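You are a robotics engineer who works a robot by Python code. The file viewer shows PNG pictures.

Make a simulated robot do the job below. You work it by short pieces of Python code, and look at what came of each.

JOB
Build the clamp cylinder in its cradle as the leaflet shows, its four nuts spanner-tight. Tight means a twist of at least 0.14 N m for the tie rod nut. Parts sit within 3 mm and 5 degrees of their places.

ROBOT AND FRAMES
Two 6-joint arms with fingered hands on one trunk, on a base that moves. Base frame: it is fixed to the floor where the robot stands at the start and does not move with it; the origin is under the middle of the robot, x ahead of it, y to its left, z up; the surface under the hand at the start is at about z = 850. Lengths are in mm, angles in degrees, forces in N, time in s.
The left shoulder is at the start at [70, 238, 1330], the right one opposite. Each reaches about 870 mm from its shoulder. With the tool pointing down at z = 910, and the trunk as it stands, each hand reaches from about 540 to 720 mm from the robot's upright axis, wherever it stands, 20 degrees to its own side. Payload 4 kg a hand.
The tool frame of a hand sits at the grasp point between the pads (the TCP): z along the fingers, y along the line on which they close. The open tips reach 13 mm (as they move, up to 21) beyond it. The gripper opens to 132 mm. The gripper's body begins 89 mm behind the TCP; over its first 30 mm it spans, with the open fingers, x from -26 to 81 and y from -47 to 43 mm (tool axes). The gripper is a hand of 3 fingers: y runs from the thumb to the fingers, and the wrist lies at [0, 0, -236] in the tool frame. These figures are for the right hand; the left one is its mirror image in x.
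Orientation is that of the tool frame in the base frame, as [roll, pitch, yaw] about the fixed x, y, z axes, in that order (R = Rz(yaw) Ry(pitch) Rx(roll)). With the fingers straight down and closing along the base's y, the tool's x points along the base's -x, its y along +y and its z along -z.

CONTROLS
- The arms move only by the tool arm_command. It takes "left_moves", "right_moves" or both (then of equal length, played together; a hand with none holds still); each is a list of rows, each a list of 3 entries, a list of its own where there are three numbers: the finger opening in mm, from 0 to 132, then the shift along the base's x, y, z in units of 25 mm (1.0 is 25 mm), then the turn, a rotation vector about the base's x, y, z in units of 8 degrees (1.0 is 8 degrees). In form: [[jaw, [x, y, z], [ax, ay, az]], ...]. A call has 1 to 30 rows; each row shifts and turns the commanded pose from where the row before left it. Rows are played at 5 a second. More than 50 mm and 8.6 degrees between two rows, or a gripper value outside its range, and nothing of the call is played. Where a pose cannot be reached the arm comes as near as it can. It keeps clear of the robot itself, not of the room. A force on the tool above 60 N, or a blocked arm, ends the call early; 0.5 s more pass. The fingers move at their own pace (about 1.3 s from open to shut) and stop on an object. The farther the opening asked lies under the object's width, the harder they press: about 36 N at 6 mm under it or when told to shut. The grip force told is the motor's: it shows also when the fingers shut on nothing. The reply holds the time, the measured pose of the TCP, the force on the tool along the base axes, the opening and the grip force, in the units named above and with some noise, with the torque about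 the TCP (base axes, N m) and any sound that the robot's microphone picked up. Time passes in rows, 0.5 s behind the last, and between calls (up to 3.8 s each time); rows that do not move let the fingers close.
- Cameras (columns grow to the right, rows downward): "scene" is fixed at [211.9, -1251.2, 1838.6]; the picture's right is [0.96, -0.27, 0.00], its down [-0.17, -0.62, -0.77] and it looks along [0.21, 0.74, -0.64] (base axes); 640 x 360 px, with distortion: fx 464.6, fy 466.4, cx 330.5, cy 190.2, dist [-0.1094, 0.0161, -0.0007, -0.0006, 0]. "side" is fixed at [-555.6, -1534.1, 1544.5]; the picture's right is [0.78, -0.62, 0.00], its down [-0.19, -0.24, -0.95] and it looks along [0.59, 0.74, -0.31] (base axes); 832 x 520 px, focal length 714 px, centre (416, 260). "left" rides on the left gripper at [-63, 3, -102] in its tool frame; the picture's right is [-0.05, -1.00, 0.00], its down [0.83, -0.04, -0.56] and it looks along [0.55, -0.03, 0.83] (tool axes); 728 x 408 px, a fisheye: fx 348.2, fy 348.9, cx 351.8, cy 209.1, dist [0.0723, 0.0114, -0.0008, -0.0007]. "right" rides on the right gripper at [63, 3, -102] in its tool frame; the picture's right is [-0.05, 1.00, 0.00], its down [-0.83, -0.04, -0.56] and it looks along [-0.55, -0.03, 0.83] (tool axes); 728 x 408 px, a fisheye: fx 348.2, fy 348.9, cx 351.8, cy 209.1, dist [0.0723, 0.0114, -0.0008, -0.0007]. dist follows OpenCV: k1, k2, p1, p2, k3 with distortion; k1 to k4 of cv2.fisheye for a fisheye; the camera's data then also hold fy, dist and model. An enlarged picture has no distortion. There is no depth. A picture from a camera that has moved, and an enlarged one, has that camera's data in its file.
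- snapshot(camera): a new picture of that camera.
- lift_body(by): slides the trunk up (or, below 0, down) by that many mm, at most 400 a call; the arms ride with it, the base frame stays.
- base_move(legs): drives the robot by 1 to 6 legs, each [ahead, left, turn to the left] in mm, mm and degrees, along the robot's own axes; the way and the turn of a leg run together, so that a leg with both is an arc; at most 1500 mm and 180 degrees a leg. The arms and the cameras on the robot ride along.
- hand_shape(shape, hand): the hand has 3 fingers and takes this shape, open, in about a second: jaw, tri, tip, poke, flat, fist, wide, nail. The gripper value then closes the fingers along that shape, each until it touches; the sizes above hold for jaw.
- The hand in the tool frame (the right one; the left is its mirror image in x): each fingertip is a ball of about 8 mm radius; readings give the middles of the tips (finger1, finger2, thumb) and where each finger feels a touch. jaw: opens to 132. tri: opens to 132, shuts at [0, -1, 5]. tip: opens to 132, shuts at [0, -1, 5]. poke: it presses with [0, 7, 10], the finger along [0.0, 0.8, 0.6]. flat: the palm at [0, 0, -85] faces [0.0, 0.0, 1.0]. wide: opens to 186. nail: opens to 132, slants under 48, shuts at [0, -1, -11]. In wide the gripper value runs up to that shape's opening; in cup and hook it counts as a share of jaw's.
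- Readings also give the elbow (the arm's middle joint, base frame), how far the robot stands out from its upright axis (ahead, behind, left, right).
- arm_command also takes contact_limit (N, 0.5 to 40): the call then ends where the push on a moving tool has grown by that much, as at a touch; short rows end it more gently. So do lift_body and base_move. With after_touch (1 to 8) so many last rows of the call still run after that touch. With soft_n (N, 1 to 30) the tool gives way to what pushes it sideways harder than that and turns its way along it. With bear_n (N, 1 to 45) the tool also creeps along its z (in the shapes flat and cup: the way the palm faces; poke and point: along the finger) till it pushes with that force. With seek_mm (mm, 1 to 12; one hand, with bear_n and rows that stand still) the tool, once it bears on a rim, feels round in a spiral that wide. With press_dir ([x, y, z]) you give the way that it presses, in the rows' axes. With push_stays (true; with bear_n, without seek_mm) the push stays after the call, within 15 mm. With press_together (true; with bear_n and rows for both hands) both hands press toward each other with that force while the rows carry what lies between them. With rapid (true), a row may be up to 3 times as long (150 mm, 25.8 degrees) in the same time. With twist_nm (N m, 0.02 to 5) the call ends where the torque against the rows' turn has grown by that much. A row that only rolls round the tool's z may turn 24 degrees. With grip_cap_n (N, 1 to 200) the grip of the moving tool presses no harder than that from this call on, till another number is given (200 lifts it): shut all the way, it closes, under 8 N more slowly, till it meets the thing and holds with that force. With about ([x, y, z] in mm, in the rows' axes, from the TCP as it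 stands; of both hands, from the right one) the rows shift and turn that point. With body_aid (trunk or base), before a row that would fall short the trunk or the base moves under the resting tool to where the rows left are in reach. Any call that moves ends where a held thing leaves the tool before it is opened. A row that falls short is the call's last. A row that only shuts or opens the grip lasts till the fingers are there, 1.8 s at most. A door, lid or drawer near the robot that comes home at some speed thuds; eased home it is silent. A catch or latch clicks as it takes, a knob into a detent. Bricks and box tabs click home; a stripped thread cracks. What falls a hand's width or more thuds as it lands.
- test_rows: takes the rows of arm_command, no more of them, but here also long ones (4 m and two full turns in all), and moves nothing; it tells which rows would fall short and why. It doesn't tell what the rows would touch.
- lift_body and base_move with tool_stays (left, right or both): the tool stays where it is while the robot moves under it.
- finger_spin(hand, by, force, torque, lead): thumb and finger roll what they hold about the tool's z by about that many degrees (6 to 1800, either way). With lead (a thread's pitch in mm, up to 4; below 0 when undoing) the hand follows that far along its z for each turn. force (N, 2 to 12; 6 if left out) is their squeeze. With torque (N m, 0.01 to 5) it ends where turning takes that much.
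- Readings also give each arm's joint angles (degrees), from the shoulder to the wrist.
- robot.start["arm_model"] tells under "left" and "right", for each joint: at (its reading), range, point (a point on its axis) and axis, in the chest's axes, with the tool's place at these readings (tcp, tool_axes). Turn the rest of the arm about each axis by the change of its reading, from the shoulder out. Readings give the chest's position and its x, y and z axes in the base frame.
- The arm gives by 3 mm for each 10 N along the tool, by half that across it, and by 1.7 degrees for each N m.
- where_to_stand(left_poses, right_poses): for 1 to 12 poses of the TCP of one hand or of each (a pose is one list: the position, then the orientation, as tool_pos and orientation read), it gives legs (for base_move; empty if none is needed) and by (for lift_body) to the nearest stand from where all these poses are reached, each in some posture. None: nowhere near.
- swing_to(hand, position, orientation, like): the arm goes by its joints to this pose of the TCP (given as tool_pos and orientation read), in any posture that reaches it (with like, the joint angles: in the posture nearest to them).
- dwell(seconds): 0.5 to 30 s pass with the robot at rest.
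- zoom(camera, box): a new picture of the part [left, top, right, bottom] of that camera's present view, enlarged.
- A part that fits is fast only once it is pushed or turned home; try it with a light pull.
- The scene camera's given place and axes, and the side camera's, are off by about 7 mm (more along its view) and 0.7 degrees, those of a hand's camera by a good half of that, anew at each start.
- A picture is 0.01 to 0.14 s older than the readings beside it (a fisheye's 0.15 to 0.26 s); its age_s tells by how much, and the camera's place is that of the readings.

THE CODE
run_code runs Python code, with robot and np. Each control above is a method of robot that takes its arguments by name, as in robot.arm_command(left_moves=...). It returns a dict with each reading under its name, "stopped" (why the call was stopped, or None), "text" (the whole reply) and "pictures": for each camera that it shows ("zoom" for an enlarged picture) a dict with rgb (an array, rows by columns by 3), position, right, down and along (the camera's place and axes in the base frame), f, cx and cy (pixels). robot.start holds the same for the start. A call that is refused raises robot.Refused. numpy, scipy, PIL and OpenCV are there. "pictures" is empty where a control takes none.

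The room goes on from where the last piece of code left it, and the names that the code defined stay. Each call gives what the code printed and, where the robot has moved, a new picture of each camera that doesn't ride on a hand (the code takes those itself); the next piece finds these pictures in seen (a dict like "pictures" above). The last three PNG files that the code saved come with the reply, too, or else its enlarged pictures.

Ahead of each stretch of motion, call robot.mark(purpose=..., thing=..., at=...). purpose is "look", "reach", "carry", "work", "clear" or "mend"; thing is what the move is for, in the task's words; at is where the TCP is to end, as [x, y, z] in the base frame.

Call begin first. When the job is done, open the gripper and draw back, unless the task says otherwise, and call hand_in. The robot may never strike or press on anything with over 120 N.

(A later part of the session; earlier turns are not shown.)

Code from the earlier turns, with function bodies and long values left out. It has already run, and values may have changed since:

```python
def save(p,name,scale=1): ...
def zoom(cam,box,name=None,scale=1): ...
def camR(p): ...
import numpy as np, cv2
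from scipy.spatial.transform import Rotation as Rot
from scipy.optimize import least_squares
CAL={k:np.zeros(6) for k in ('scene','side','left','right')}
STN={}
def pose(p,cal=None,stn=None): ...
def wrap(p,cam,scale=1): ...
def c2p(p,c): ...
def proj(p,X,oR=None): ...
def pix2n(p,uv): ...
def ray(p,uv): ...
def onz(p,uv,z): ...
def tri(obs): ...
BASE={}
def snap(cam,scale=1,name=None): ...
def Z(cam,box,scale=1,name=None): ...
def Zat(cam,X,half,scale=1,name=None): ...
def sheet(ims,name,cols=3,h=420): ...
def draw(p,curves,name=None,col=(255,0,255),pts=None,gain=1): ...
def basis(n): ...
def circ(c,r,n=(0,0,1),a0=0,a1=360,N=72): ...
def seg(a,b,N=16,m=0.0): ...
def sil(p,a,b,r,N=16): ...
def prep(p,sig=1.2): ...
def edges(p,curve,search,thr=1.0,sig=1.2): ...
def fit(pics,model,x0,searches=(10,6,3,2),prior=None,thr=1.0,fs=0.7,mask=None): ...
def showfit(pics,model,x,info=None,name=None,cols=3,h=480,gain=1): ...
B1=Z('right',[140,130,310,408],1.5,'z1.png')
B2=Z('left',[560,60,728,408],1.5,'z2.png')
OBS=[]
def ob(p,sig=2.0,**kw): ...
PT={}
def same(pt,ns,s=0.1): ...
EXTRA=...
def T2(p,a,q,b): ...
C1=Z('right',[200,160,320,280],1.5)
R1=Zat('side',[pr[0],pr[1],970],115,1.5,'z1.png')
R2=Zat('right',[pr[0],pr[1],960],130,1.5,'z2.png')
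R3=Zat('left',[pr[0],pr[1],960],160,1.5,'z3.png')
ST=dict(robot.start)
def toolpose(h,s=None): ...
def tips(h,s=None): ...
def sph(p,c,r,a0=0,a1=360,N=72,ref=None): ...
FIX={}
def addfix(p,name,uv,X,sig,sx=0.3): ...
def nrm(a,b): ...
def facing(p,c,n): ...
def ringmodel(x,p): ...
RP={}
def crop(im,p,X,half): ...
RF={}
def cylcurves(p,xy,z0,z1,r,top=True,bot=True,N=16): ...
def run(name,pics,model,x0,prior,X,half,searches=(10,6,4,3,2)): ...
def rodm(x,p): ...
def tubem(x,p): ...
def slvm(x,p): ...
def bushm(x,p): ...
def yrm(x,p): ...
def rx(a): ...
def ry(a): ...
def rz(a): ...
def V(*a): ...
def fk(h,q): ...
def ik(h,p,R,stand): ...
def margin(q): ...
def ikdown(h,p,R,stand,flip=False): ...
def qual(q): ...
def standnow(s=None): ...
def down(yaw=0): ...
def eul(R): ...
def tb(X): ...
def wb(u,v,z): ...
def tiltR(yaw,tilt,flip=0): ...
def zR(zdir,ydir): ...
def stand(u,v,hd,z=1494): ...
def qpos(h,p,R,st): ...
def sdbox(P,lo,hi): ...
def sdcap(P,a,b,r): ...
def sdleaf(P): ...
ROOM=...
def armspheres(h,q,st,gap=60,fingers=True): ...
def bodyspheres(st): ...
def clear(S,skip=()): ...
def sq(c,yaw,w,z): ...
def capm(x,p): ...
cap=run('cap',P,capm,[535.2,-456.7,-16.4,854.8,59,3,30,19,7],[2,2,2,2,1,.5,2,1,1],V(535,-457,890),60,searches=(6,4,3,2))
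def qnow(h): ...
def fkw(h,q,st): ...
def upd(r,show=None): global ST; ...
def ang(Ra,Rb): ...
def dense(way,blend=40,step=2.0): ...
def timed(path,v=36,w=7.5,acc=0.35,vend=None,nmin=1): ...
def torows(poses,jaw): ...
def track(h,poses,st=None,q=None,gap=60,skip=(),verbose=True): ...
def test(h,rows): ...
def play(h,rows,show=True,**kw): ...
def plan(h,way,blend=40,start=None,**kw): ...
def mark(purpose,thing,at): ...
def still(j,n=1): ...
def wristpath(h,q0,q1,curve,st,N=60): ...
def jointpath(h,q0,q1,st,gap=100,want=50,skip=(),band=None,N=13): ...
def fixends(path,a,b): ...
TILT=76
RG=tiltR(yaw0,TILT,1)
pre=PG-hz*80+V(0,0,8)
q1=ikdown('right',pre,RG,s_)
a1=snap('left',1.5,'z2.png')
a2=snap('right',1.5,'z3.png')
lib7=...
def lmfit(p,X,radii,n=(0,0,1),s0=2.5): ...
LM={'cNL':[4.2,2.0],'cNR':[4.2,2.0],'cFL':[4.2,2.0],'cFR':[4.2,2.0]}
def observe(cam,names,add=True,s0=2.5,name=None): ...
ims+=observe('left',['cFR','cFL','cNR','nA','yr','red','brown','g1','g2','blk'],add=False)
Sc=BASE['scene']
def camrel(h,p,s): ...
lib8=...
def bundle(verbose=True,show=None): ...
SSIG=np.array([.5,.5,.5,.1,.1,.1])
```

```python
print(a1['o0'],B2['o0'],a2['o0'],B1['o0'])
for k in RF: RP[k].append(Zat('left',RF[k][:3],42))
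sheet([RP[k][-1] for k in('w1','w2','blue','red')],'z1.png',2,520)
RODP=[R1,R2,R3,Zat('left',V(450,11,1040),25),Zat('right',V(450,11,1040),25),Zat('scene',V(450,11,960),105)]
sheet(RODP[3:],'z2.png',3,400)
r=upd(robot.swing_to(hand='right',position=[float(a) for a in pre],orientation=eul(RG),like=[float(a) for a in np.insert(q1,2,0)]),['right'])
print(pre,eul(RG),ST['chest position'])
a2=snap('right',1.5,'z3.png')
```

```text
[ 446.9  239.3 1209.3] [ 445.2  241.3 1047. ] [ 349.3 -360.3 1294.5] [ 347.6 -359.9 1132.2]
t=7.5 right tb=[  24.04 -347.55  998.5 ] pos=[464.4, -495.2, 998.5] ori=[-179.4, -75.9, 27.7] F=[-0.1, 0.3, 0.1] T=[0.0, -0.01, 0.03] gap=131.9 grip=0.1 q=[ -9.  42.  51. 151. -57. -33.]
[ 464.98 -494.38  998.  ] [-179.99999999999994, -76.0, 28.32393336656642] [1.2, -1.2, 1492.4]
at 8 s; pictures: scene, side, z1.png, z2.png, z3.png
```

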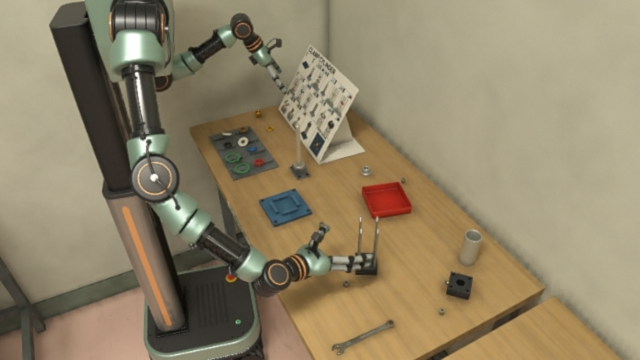

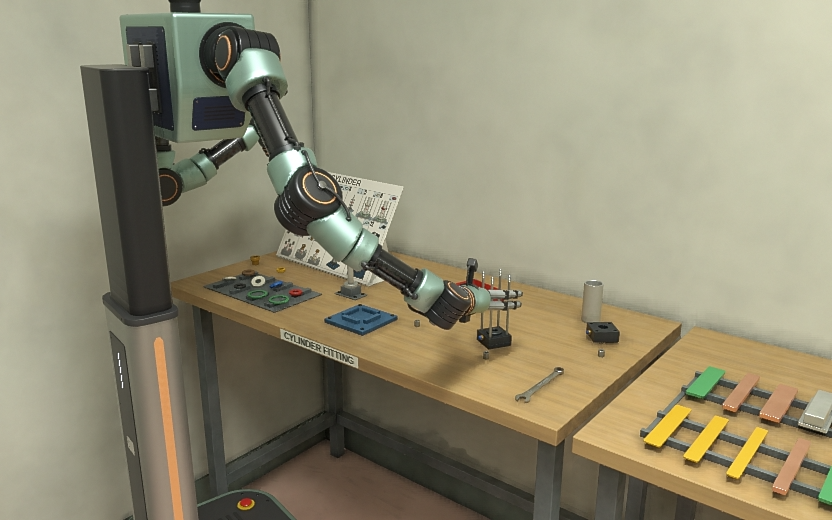

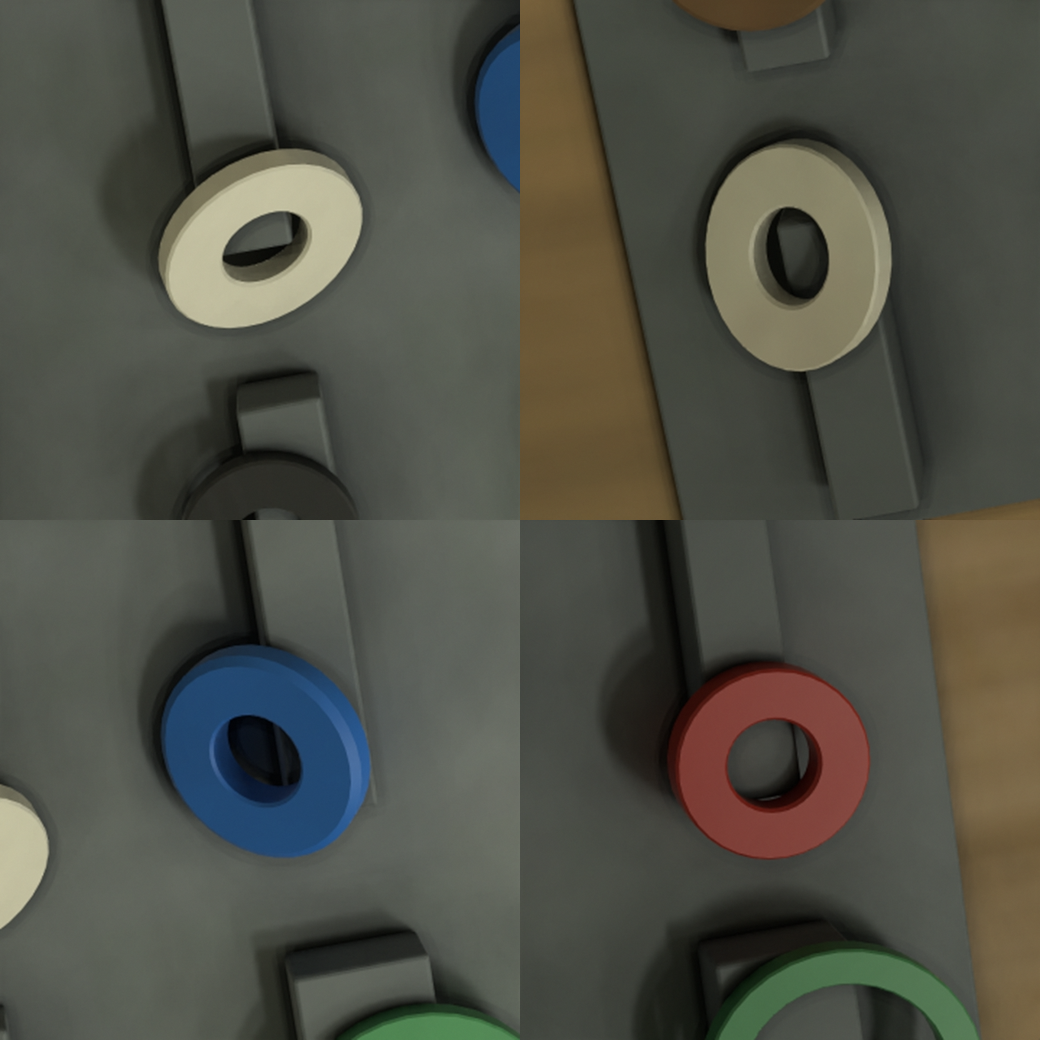

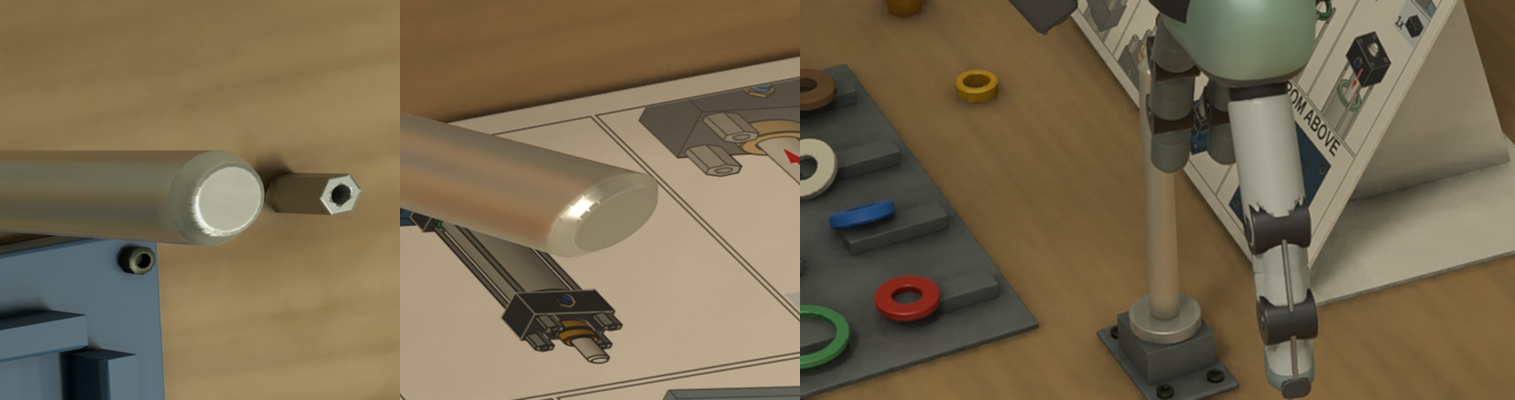

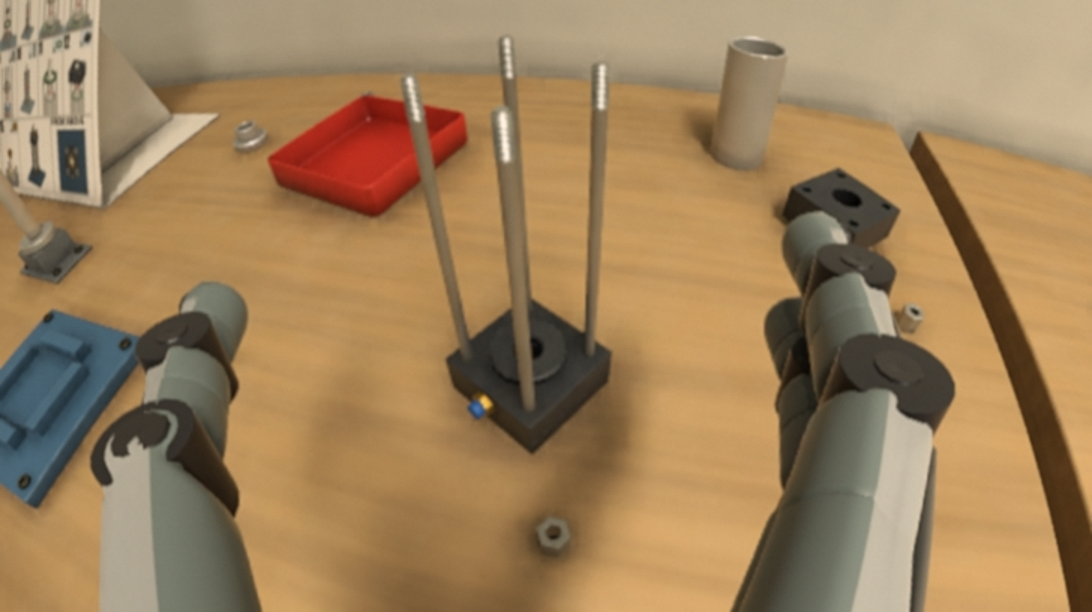

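```python
ims=observe('right',['cFR','cFL','cNR','nB','nC','tube','kNL','kFR','kFL','slv'],s0=5,name='z1.png')
bundle(show=['cNL','cFR','spig','nA','nB','nD','tube'])
C2=Zat('right',V(535,-457,900),60,1.5); C3=Zat('right',V(535,-457,990),60,1.5)
ims=[]
cap=run('cap',[C2,C3,C1,B1],capm,cap,[2,2,2,2,1,.5,2,1,1],V(535,-457,930),100,searches=(8,6,4,3,2))
sheet(showfit([C2,C3],capm,cap),'z2.png',2,700)
```

```text
right cFR off [-1.48 -5.21] med 1.03 ppm 8.8
  right cFL off [-1.43 -5.21] med 0.45 ppm 8.5
  right cNR off [-0.95 -4.96] med 0.95 ppm 13.8
  right nB off [-5.32 -5.01] med 0.29 ppm 13.0
  right nC off [-3.8  -1.54] med 0.33 ppm 9.1
  right tube off [-4.78 -3.12] med 0.46 ppm 5.6
  right kNL off [-4.47 -2.6 ] med 0.24 ppm 6.6
  right kFR off [-4.7  -1.97] med 0.26 ppm 7.2
  right kFL off [-4.86 -2.3 ] med 0.31 ppm 6.4
  right slv off [-4.23 -6.35] med 0.48 ppm 4.5
scene [-1.4   0.75 -4.45  0.06 -0.16 -0.34] +- [2.3  2.19 2.22 0.09 0.09 0.09]
side [-1.31  0.63  1.    0.05  0.   -0.04] +- [2.59 2.63 2.42 0.09 0.08 0.06]
left [ 1.99 -0.93 -2.46 -0.05  0.33 -0.15] +- [0.61 0.59 0.69 0.15 0.11 0.1 ]
right [ 6.26 -4.2  -0.55  0.02 -0.1   0.08] +- [0.41 0.38 0.72 0.08 0.07 0.09]
('left', 0) [ 0.14 -0.13  0.01  0.01  0.02 -0.01]
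('left', 1) [-0.36  0.06  0.01 -0.01 -0.03 -0.01]
('right', 0) [-0.26  0.1  -0.07  0.02 -0.04  0.04]
('right', 1) [-0.54 -0.55  0.    0.12 -0.11  0.01]
('right', 2) [-0.3  -0.61  0.27 -0.05 -0.   -0.04]
cNL [ 299.56 -120.63  868.37] +- [0.62 0.68 0.75] [0.1, 0.5, 0.3, 0.5]
cFR [ 430.57 -203.93  868.31] +- [0.53 0.53 0.74] [1.0, 0.4, 1.2, 0.3]
spig [ 534.25 -458.49  884.76] +- [0.76 0.51 0.96] [0.7, 1.3, 1.2, 0.3]
nA [ 457.31 -271.49  867.02] +- [0.55 0.44 0.76] [1.9, 0.5, 0.5]
nB [ 461.86 -508.06  866.98] +- [0.69 0.51 0.77] [1.5, 1.7, 2.4, 2.6, 27.4]
nD [ 777.   -136.91  867.73] +- [1.62 1.07 1.7 ] [0.2, 0.0]
tube [ 818.67 -513.64  952.29] +- [1.14 0.67 0.83] [0.6, 0.5, 0.9, 0.5]
cap [ 534.86 -456.69  -15.81  853.87   59.46    2.25   31.09   19.87    7.04] 0.88 345
at 8 s; pictures: z1.png, z2.png
```

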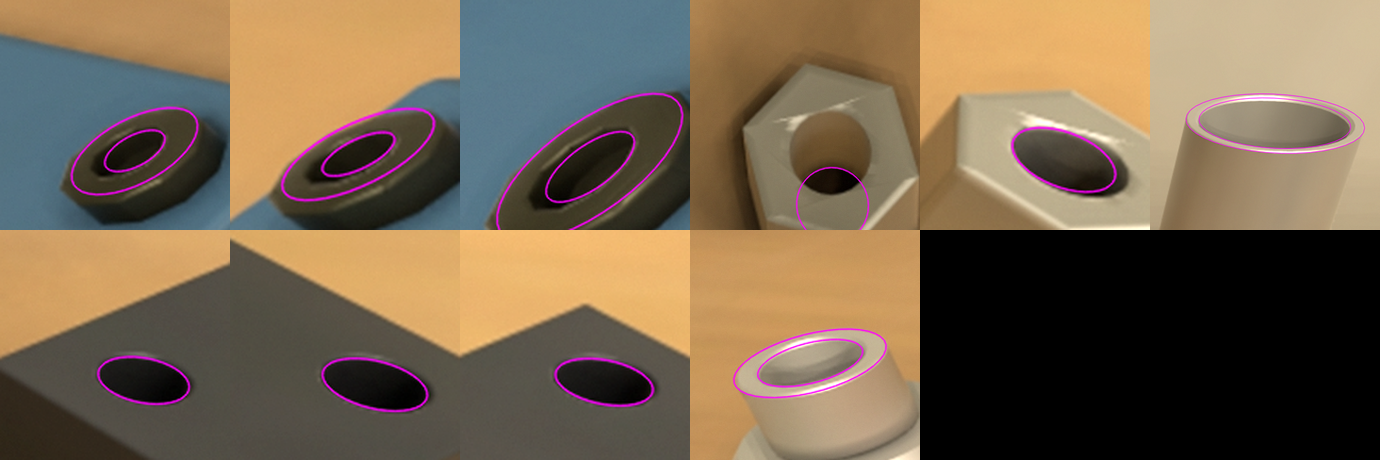

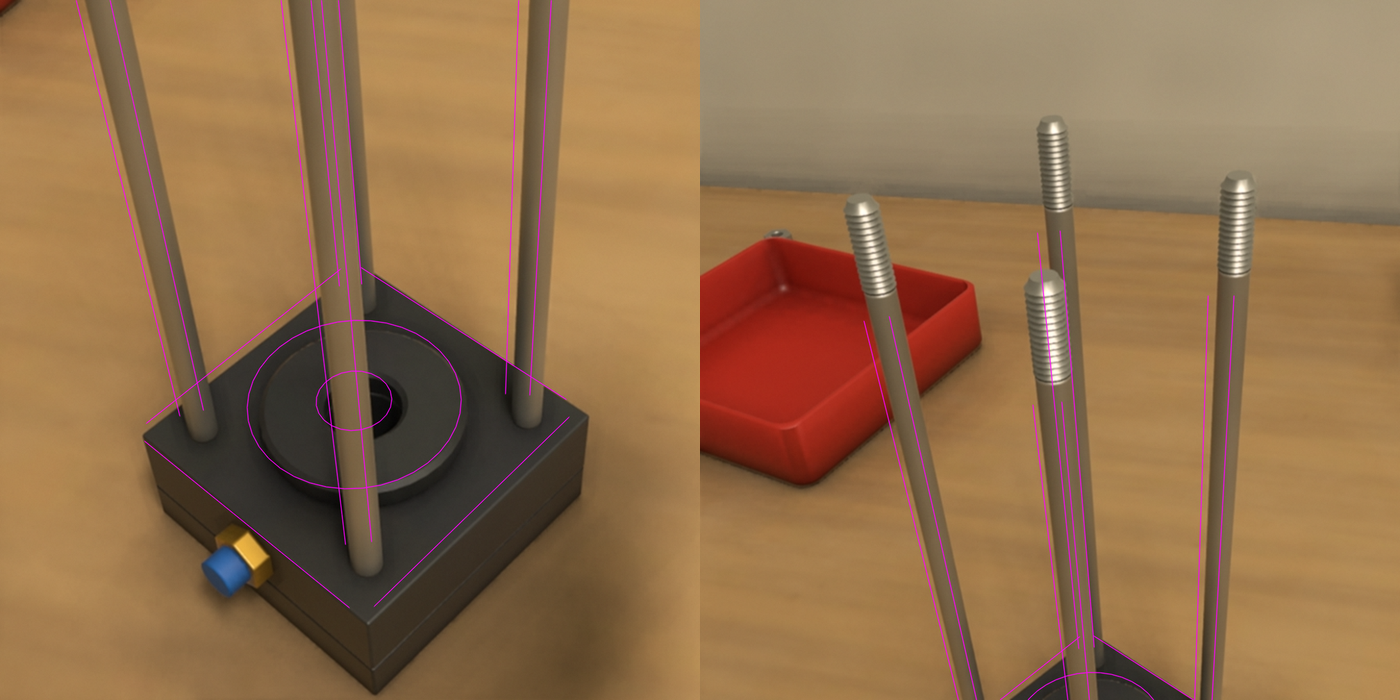

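```python
lib9=r'''
import itertools
def grads(p,sig=1.5):
    if p.get('_g') is None:
        g=cv2.GaussianBlur(np.sqrt(p['rgb'].astype(np.float32)+4)*16,(0,0),sig); p['_g']=(cv2.Sobel(g,-1,1,0)/8,cv2.Sobel(g,-1,0,1)/8)
    return p['_g']
def score(p,curves,oR=None,cap_=4.0):
    gx,gy=grads(p); L=np.cumsum([0]+[len(c) for c in curves]); uv=proj(p,np.concatenate(curves),oR)
    t=np.concatenate([np.gradient(uv[L[i]:L[i+1]],axis=0) for i in range(len(curves))]); t/=np.linalg.norm(t,axis=1)[:,None]+1e-9
    u=(uv-.5).astype(np.float32); a=cv2.remap(gx,u[:,:1].copy(),u[:,1:].copy(),cv2.INTER_LINEAR)[:,0]; b=cv2.remap(gy,u[:,:1].copy(),u[:,1:].copy(),cv2.INTER_LINEAR)[:,0]
    return float(np.minimum(np.linalg.norm(-a*t[:,1:]+b*t[:,:1],axis=1),cap_).mean())
def coarse(pics,model,x0,rng):
    "rng: {index:(half range,step)}"
    best=(-1,None); idx=list(rng); OR=[pose(p) for p in pics]
    for d in itertools.product(*[np.arange(-h,h+1e-6,s) for h,s in rng.values()]):
        x=np.array(x0,float); x[idx]+=d; s=sum(score(p,model(x,p),oR) for p,oR in zip(pics,OR))
        if s>best[0]: best=(s,x)
    return best[1]
def prune(k=5):
    global OBS
    keep=[]
    for o in OBS:
        e=np.linalg.norm(proj(o[0],PT[o[1]])[0]-o[2])/o[3] if o[1] in PT else 0
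        if e>k: print('  drop',o[0]['cam'],o[0]['st'],o[1],round(e,1))
        else: keep.append(o)
    OBS=keep
def lmfit(p,X,radii,n=(0,0,1),s0=2.5):
    ppm=np.linalg.norm(proj(p,circ(X,1,n,N=13))-proj(p,X),axis=1).mean(); e1,e2,_=basis(n)
    m=lambda x,p:[circ(X+x[0]*e1+x[1]*e2,r*x[2],n,N=40) for r in radii]
    x0=coarse([p],m,[0,0,1],{0:(s0,.25 if s0<4 else .35),1:(s0,.25 if s0<4 else .35)})
    x,inf=fit([p],m,x0,searches=(max(3,.4*ppm),3,2),prior=[2,2,0.01])
    return X+x[0]*e1+x[1]*e2,inf,m(x,p),ppm
'''
exec(lib9); open('lib.py','a').write(lib9)
prune(4); observe('right',['nB','nC','cFR','cNR'],s0=2.5)
for k,uv in dict(tNR=(344,278),tNL=(161,200),tFL=(352,119),tFR=(538,174)).items(): OBS.append((C3,k,np.array(uv)*C3['rgb'].shape[0]/700,3.0))
bundle(show=['cNL','cFR','spig','nA','nB','tNR','tNL','tFL','tFR']); prune(4)
x0=V(*PT['spig'][:2],-16.6,PT['spig'][2]-30.6,59.7,2.75,30.5,19.3,7.2)
x0=coarse([C2,C3],capm,x0,{0:(2,.4),1:(2,.4)})
cap=run('cap',[C2,C3,C1,B1],capm,x0,[2,2,2,2,1,.5,2,1,1],V(535,-457,930),100,searches=(5,4,3,2))
sheet(showfit([C2,C1],capm,cap),'z2.png',2,600)
```

```text
drop right 2 nB 27.4
  right nB off [-2.69 -1.6 ] med 0.4 ppm 13.1
  right nC off [ 0.07 -0.02] med 0.43 ppm 9.2
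  right cFR off [ 0.23 -0.42] med 0.92 ppm 8.9
  right cNR off [-0.62 -0.01] med 0.66 ppm 13.9
scene [-1.17  0.59 -3.86  0.06 -0.17 -0.36] +- [2.21 2.13 2.23 0.09 0.08 0.08]
side [-0.39  0.19  1.57  0.04 -0.03 -0.07] +- [2.5  2.55 2.44 0.08 0.08 0.06]
left [ 1.81 -0.89 -2.46 -0.03  0.38 -0.14] +- [0.61 0.57 0.69 0.15 0.11 0.1 ]
right [ 5.99 -4.03 -0.56  0.05 -0.07  0.06] +- [0.41 0.35 0.74 0.07 0.07 0.09]
('left', 0) [ 0.15 -0.13  0.04  0.01  0.02 -0.02]
('left', 1) [-0.43  0.08 -0.03 -0.01 -0.03 -0.  ]
('right', 0) [-0.36  0.22 -0.14  0.   -0.04  0.03]
('right', 1) [-0.53 -0.65  0.09  0.08 -0.12  0.02]
('right', 2) [-0.37 -0.55  0.27 -0.01 -0.   -0.04]
cNL [ 299.52 -120.87  868.45] +- [0.62 0.68 0.75] [0.1, 0.5, 0.3, 0.5]
cFR [ 430.72 -204.39  868.36] +- [0.52 0.46 0.74] [0.5, 0.4, 1.2, 0.7, 0.7]
spig [ 534.28 -458.55  885.1 ] +- [0.75 0.51 0.95] [0.7, 1.3, 1.3, 0.3]
nA [ 457.37 -271.73  867.32] +- [0.54 0.43 0.77] [2.0, 0.5, 0.6]
nB [ 461.96 -508.07  867.28] +- [0.69 0.51 0.77] [1.5, 1.6, 2.0, 2.6, 28.0]
tNR [ 507.97 -473.01 1024.28] +- [0.75 0.49 0.69] [0.1, 0.1, 0.3, 0.3]
tNL [ 520.51 -431.84 1024.28] +- [0.75 0.51 0.7 ] [0.6, 0.6, 0.4, 0.4]
tFL [ 561.63 -444.04 1024.28] +- [0.84 0.53 0.7 ] [0.3, 0.1, 0.8, 0.5]
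tFR [ 549.12 -485.23 1024.3 ] +- [0.84 0.52 0.7 ] [0.8, 0.3, 0.3, 1.1]
  drop right 2 nB 28.0
  drop right 2 cNR 4.4
cap [ 534.71 -458.51  -16.72  853.61   59.77    2.73   30.61   19.28    7.25] 0.47 649
at 8 s; pictures: z2.png
```

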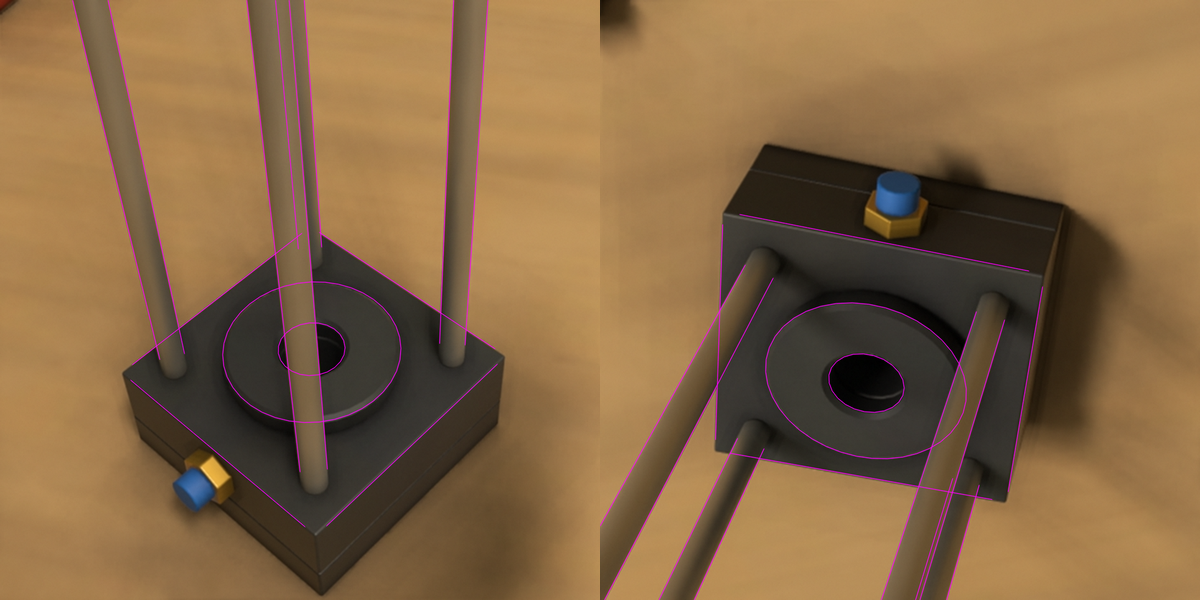

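```python
C0=np.mean([PT[k] for k in('cNL','cNR','cFL','cFR')],0); uu=(PT['cFL']+PT['cFR']-PT['cNL']-PT['cNR']); vv=(PT['cFL']+PT['cNL']-PT['cFR']-PT['cNR']); TH=(np.degrees(np.arctan2(uu[1],uu[0]))+np.degrees(np.arctan2(vv[1],vv[0]))-90)/2; print(C0,TH)
yaw0=cap[2]-TH+45; RG=tiltR(yaw0,TILT,1); PG=V(cap[0],cap[1],988)-RG[:,2]*4
ps=plan('right',[(PG,RG)],v=22,acc=0.3); track('right',ps,gap=85,skip=('cap',))
mark('reach','base cap with tie rods',PG)
play('right',torows(ps,[115,92,84,82,82]),contact_limit=None) if False else play('right',torows(ps,[115,92,84,82,82]))
print(PG,eul(RG),ST['right_fingertips'])
a2=snap('right',1.5,'z1.png'); Zat('scene',PG,70,2,'z2.png')
```

```text
[ 365.06 -162.67  868.43] 12.504363621704059
  6 rows; q min [ -8.  35.  42. 138. -58. -33.] max [  5.  42.  50. 150. -56. -30.] end [  5.  35.  42. 138. -56. -30.] margin 13.9 max step 3.2 clear (110, 'table/cam')
t=9.2 right tb=[  99.73 -324.12  988.  ] pos=[532.6, -457.5, 988.0] ori=[-179.4, -75.9, 27.7] F=[0.0, -0.4, 0.3] T=[-0.01, 0.01, 0.02] gap=76.9 grip=0.0 q=[  4.  35.  44. 138. -55. -30.]
   stopped: None | right joints allow a turn about the tool's z of: [200.0, -140.0]
[ 531.29 -460.35  988.97] [-179.99999999999994, -76.0, 28.28194269007396] [[12.2, 45.1, 6.3], [-11.8, 44.9, 5.9], [0.3, -45.0, 5.7]]
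at 9 s; pictures: scene, side, z1.png, z2.png
```

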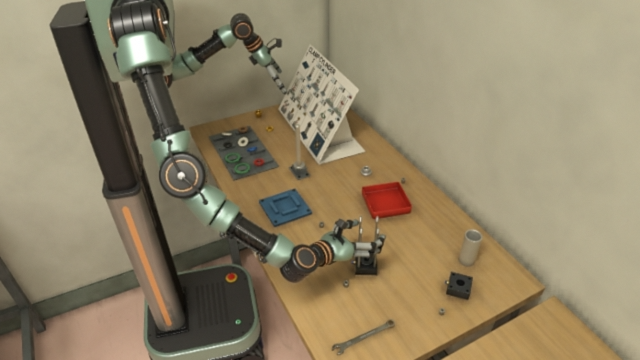

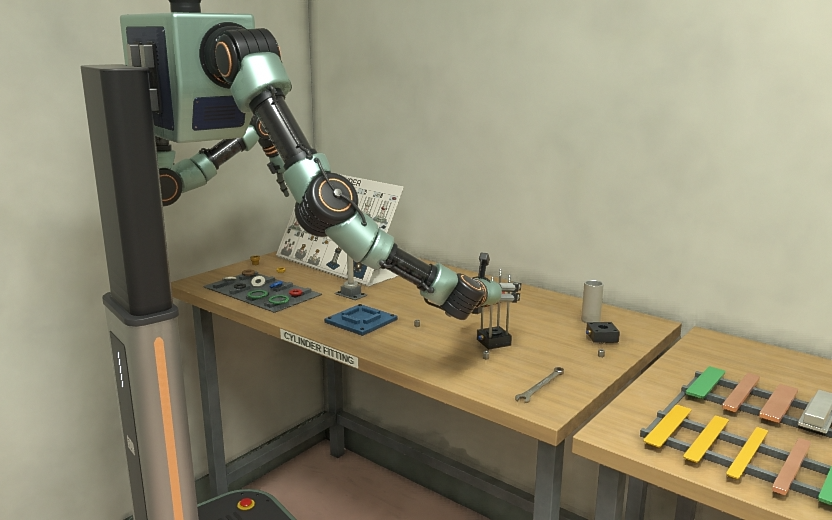

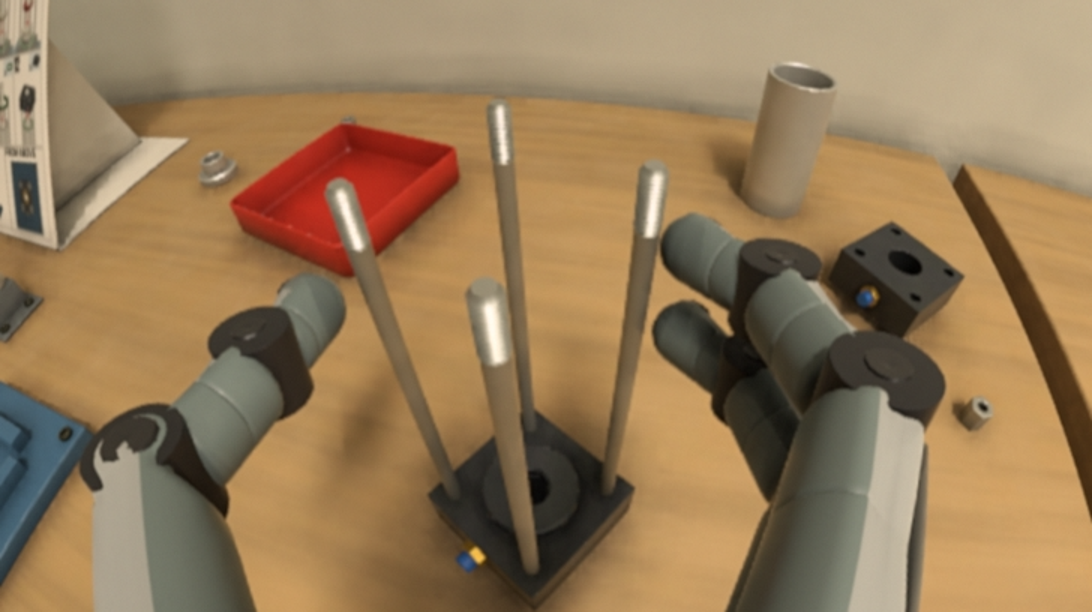

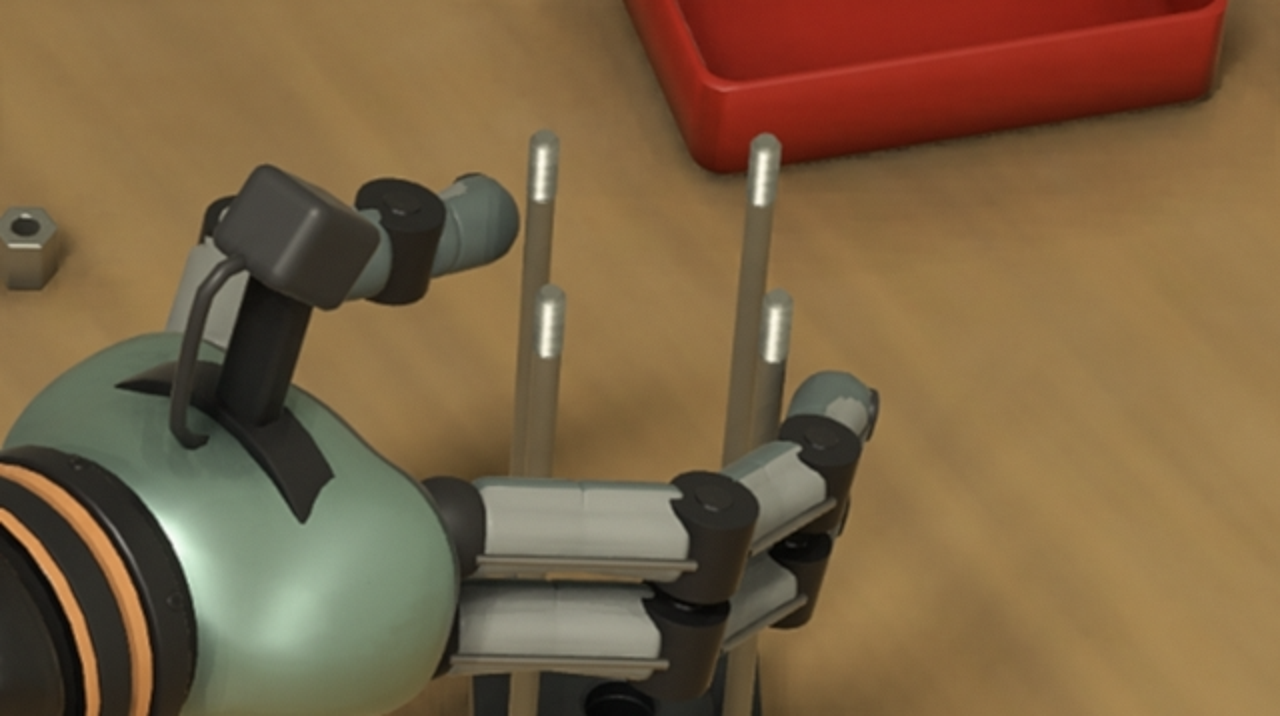

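```python
lib10=r'''
MREL={'left':[],'right':[]}
def mount(h):
    s=1 if h=='right' else -1
    return V(s*62.8,2.8,-101.6),Rot.from_euler('xyz',[-33.72,0,s*92.95],degrees=True).as_matrix()
def camtool(p):
    "tool pose that belongs to the (station-corrected) camera pose of p"
    z={k:np.zeros(6) for k in CAL}; o,R=pose(p,z); t,M=mount(p['cam']); Rt=R.T@M.T; return o-Rt@t,Rt
def intool(p,X): o,R=camtool(p); return (np.asarray(X)-o)@R
def resect(cam,pics,model,rng=2.0,searches=(5,4,3,2),sig=(.7,.7,.7,.12,.12,.12)):
    "fit the station's pose to a known fixed model(p)->curves"
    key=(cam,pics[0]['st']); s=STN.get(key,np.zeros(6)).copy(); best=(-1,None)
    if rng:
        cv=[model(p) for p in pics]
        for a in np.arange(-rng,rng+.01,.33):
            for b in np.arange(-rng,rng+.01,.33):
                STN[key]=s+V(a,b,0,0,0,0); sc=sum(score(p,c) for p,c in zip(pics,cv))
                if sc>best[0]: best=(sc,STN[key].copy())
        s=best[1]
    STN[key]=s
    for se in searches:
        M=[]
        for p in pics:
            cv=model(p); e=[edges(p,c,se) for c in cv]; m,n,ok=(np.concatenate([q[i] for q in e]) for i in range(3)); M.append((np.concatenate(cv)[ok],m[ok],n[ok]))
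        def res(x):
            return np.concatenate([((proj(p,X,pose(p,None,{key:x}))-m)*n).sum(1) for p,(X,m,n) in zip(pics,M)]+[2*x/np.array(sig)])
        sol=least_squares(res,STN[key],loss='cauchy',f_scale=max(.7,se/5)); STN[key]=sol.x
    print('  station',STN[key],'med',round(float(np.median(np.abs(sol.fun))),2))
'''
exec(lib10); open('lib.py','a').write(lib10)
C4=Zat('right',V(cap[0],cap[1],900),60,1); C5=Zat('right',V(cap[0],cap[1],985),50,1)
resect('right',[C4,C5],lambda p:capm(cap,p))
o,R=camtool(C4); print('tool by camera',o,eul(R),'reading',ST['right_tool_pos'])
print('rods in tool',intool(C4,sq(cap,cap[2],43,989)))
sheet(showfit([C4,C5],capm,cap),'z1.png',2,500)
```

```text
station [ 0.02  1.74 -1.08  0.11 -0.03 -0.18] med 0.21
tool by camera [ 532.01 -458.95  988.16] [-179.55227801908228, -76.09297135028314, 27.92851249573512] reading [532.6, -457.5, 988.0]
rods in tool [[ -5.87   0.86 -27.21]
 [  1.49  31.31   2.25]
 [  8.75   0.94  31.82]
 [  1.4  -29.5    2.36]]
at 9 s; pictures: z1.png
```

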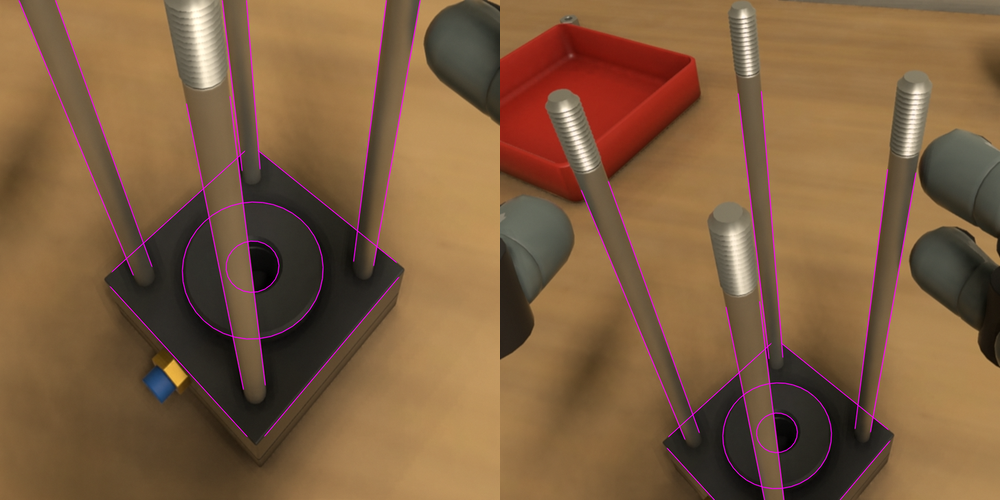

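```python
o,R=toolpose('right'); d=R@V(0,0.9,-1.0)
rows=[[70.0,list(d/25),[0,0,0]]]+still(52,3)
play('right',rows,grip_cap_n=36)
print(ST['right_fingertips'])
mark('carry','base cap with tie rods',wb(0,0,1000))
o,R=toolpose('right')
play('right',torows(plan('right',[(o+V(0,0,34),R)],v=12),52))
print(ST['right_fingertips'])
def posem(x): return x[:3],Rot.from_rotvec(np.radians([x[3],x[4],0])).as_matrix()@rz(x[5])
def cap6(x,p,rods=True):
    c,R=posem(x); T=lambda *a:c+R@V(*a); cv=[]; o=R.T@(pose(p)[0]-c); w=29.9
    K=[(-w,-w),(w,-w),(w,w),(-w,w)]
    for i in range(4):
        a,b=K[i],K[(i+1)%4]; cv.append(seg(T(*a,25),T(*b,25),14,.05))
    for a,b in K: cv+=sil(p,T(a/w*21.5,b/w*21.5,30),T(a/w*21.5,b/w*21.5,150),2.73,14)
    cv.append(circ(T(0,0,30.6),19.28,R[:,2],N=40))
    return cv
x0=V(cap[0],cap[1],cap[3]+34,0,0,cap[2])
Pp=[Zat('right',x0[:3]+V(0,0,45),60,1),Zat('right',x0[:3]+V(0,0,130),50,1)]
x1=coarse(Pp,cap6,x0,{0:(3,.5),1:(3,.5)}); x1,inf=fit(Pp,cap6,x1,searches=(8,5,3,2),prior=[3,3,3,3,3,3]); print(x1,inf['med'])
sheet(showfit(Pp+[Zat('side',x0[:3]+V(0,0,70),100)],cap6,x1),'z1.png',3,450)
```

```text
t=10.7 right tb=[  98.52 -326.82  987.5 ] pos=[532.0, -460.4, 987.5] ori=[-179.7, -76.1, 28.0] F=[0.1, -1.1, 0.2] T=[0.0, -0.04, 0.03] gap=55.8 grip=0.1 q=[  4.  36.  44. 138. -56. -30.]
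   stopped: stopped in row 4 (right hand): the held thing left the tool; the commanded pose is now the measured one | left_mean force: [-0.6, -0.31, -0.39] | right_mean force: [-0.32, 0.37, 0.1] | right_touch: [-, -, [-0.1, -51.0, -3.8]] | right joints allow a turn about the tool's z of: [200.0, -140.0] | stopped in row 4 (right hand): the held thing left the tool; the commanded pose is now the measured one
[[12.2, 33.7, 5.6], [-12.6, 33.1, 5.6], [0.5, -39.5, 4.4]]
t=12.6 right tb=[ 100.09 -325.73 1022.7 ] pos=[533.3, -459.0, 1022.7] ori=[-179.7, -76.1, 28.1] F=[-0.1, -1.0, -0.2] T=[0.01, 0.0, -0.03] gap=51.9 grip=0.0 q=[ -3.  40.  57. 140. -49. -24.]
   stopped: None | right joints allow a turn about the tool's z of: [190.0, -140.0]
[[12.2, 33.7, 5.6], [-12.6, 33.1, 5.6], [-0.4, -34.6, 4.2]]
[ 532.27 -456.15  886.24    0.09   -0.02  -16.4 ] 0.5931863913676824
at 13 s; pictures: scene, side, z1.png
```

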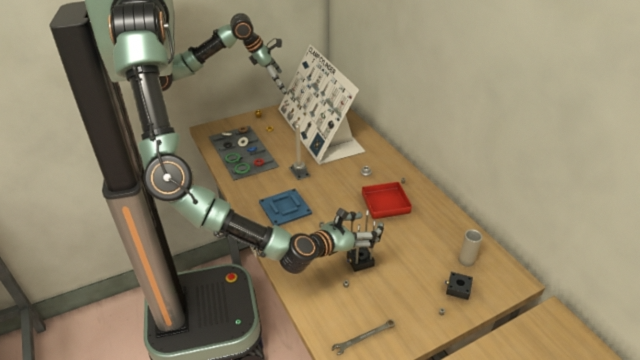

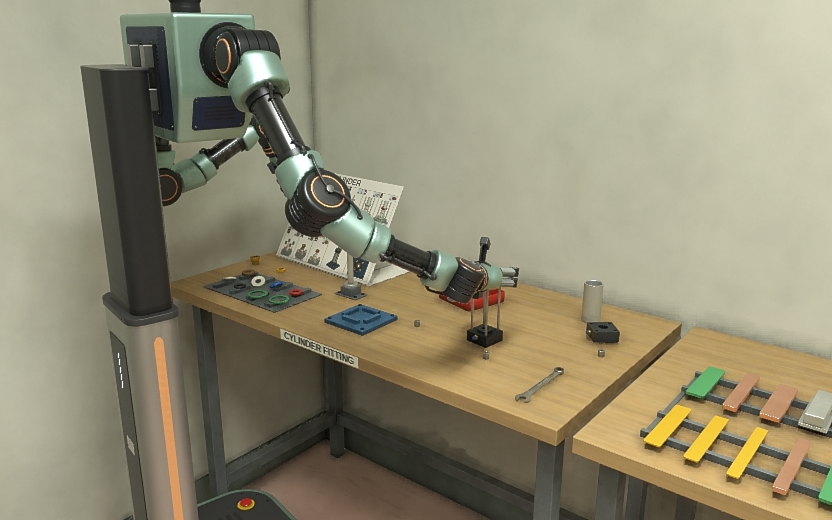

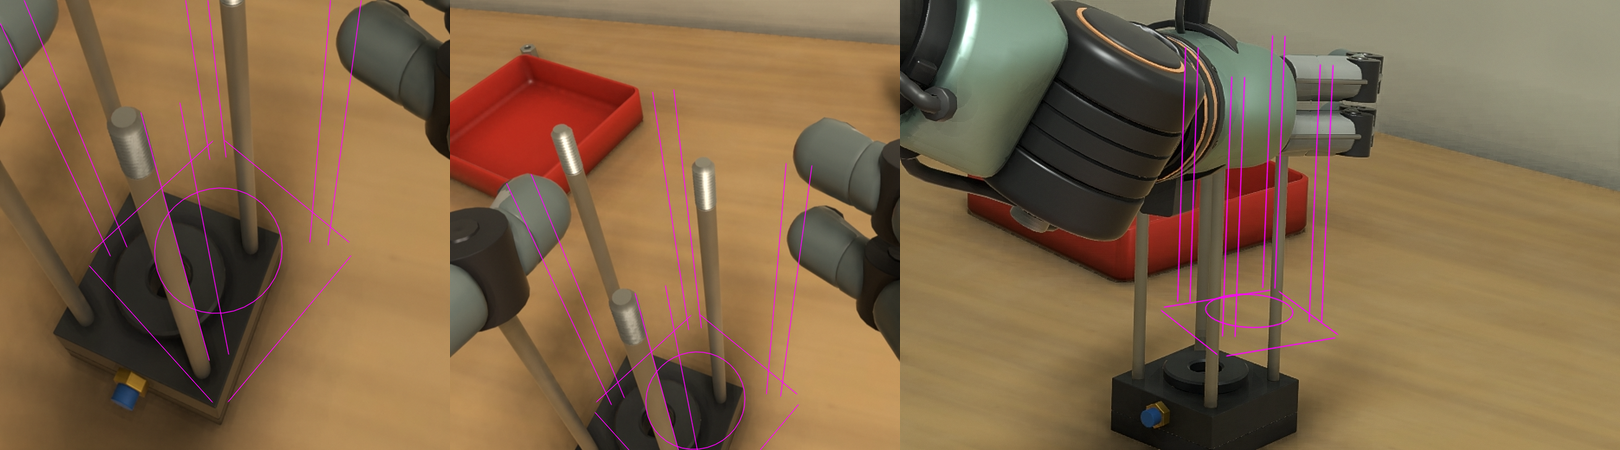

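```python
k=Pp[0]['rgb'].shape[0]/450
K=[onz(Pp[0],np.array(uv)*k,878.6) for uv in[(55,331),(214,405),(279,237)]]; print(K)
c=(K[0]+K[2])/2; d=K[2]-K[1]; yw=np.degrees(np.arctan2(d[1],d[0])); print(c,yw)
Pp=[Zat('right',V(c[0],c[1],890),60,1),Zat('right',V(c[0],c[1],985),50,1),Zat('scene',V(c[0],c[1],900),50),Zat('side',V(c[0],c[1],900),60)]
x0=V(c[0],c[1],853.6,0,0,yw); x1=coarse(Pp,cap6,x0,{0:(2,.5),1:(2,.5),5:(3,1.5)}); x1,inf=fit(Pp,cap6,x1,searches=(6,4,3,2),prior=[3,3,.3,.1,.1,3]); print(x1,inf['med'],tb(x1[:3]),x1[5]-TH)
capx=x1
print('rods in tool',intool(Pp[0],sq(x1,x1[5],43,1015)))
sheet(showfit(Pp,cap6,x1),'z1.png',2,450); snap('right',1.5,'z2.png');
```

```text
[array([ 495.22, -410.57,  878.6 ]), array([ 500.35, -468.91,  878.6 ]), array([ 558.17, -464.39,  878.6 ])]
[ 526.69 -437.48  878.6 ] 4.467035757558875
[ 526.66 -437.38  853.52    0.1     0.11    5.33] 0.4791099861588609 [  98.29 -303.19  853.52] -7.177982698920671
rods in tool [[-12.79 -12.03 -20.68]
 [ -3.14   4.75  17.72]
 [  0.81 -34.85  34.03]
 [ -8.83 -51.62  -4.37]]
at 13 s; pictures: z1.png, z2.png
```

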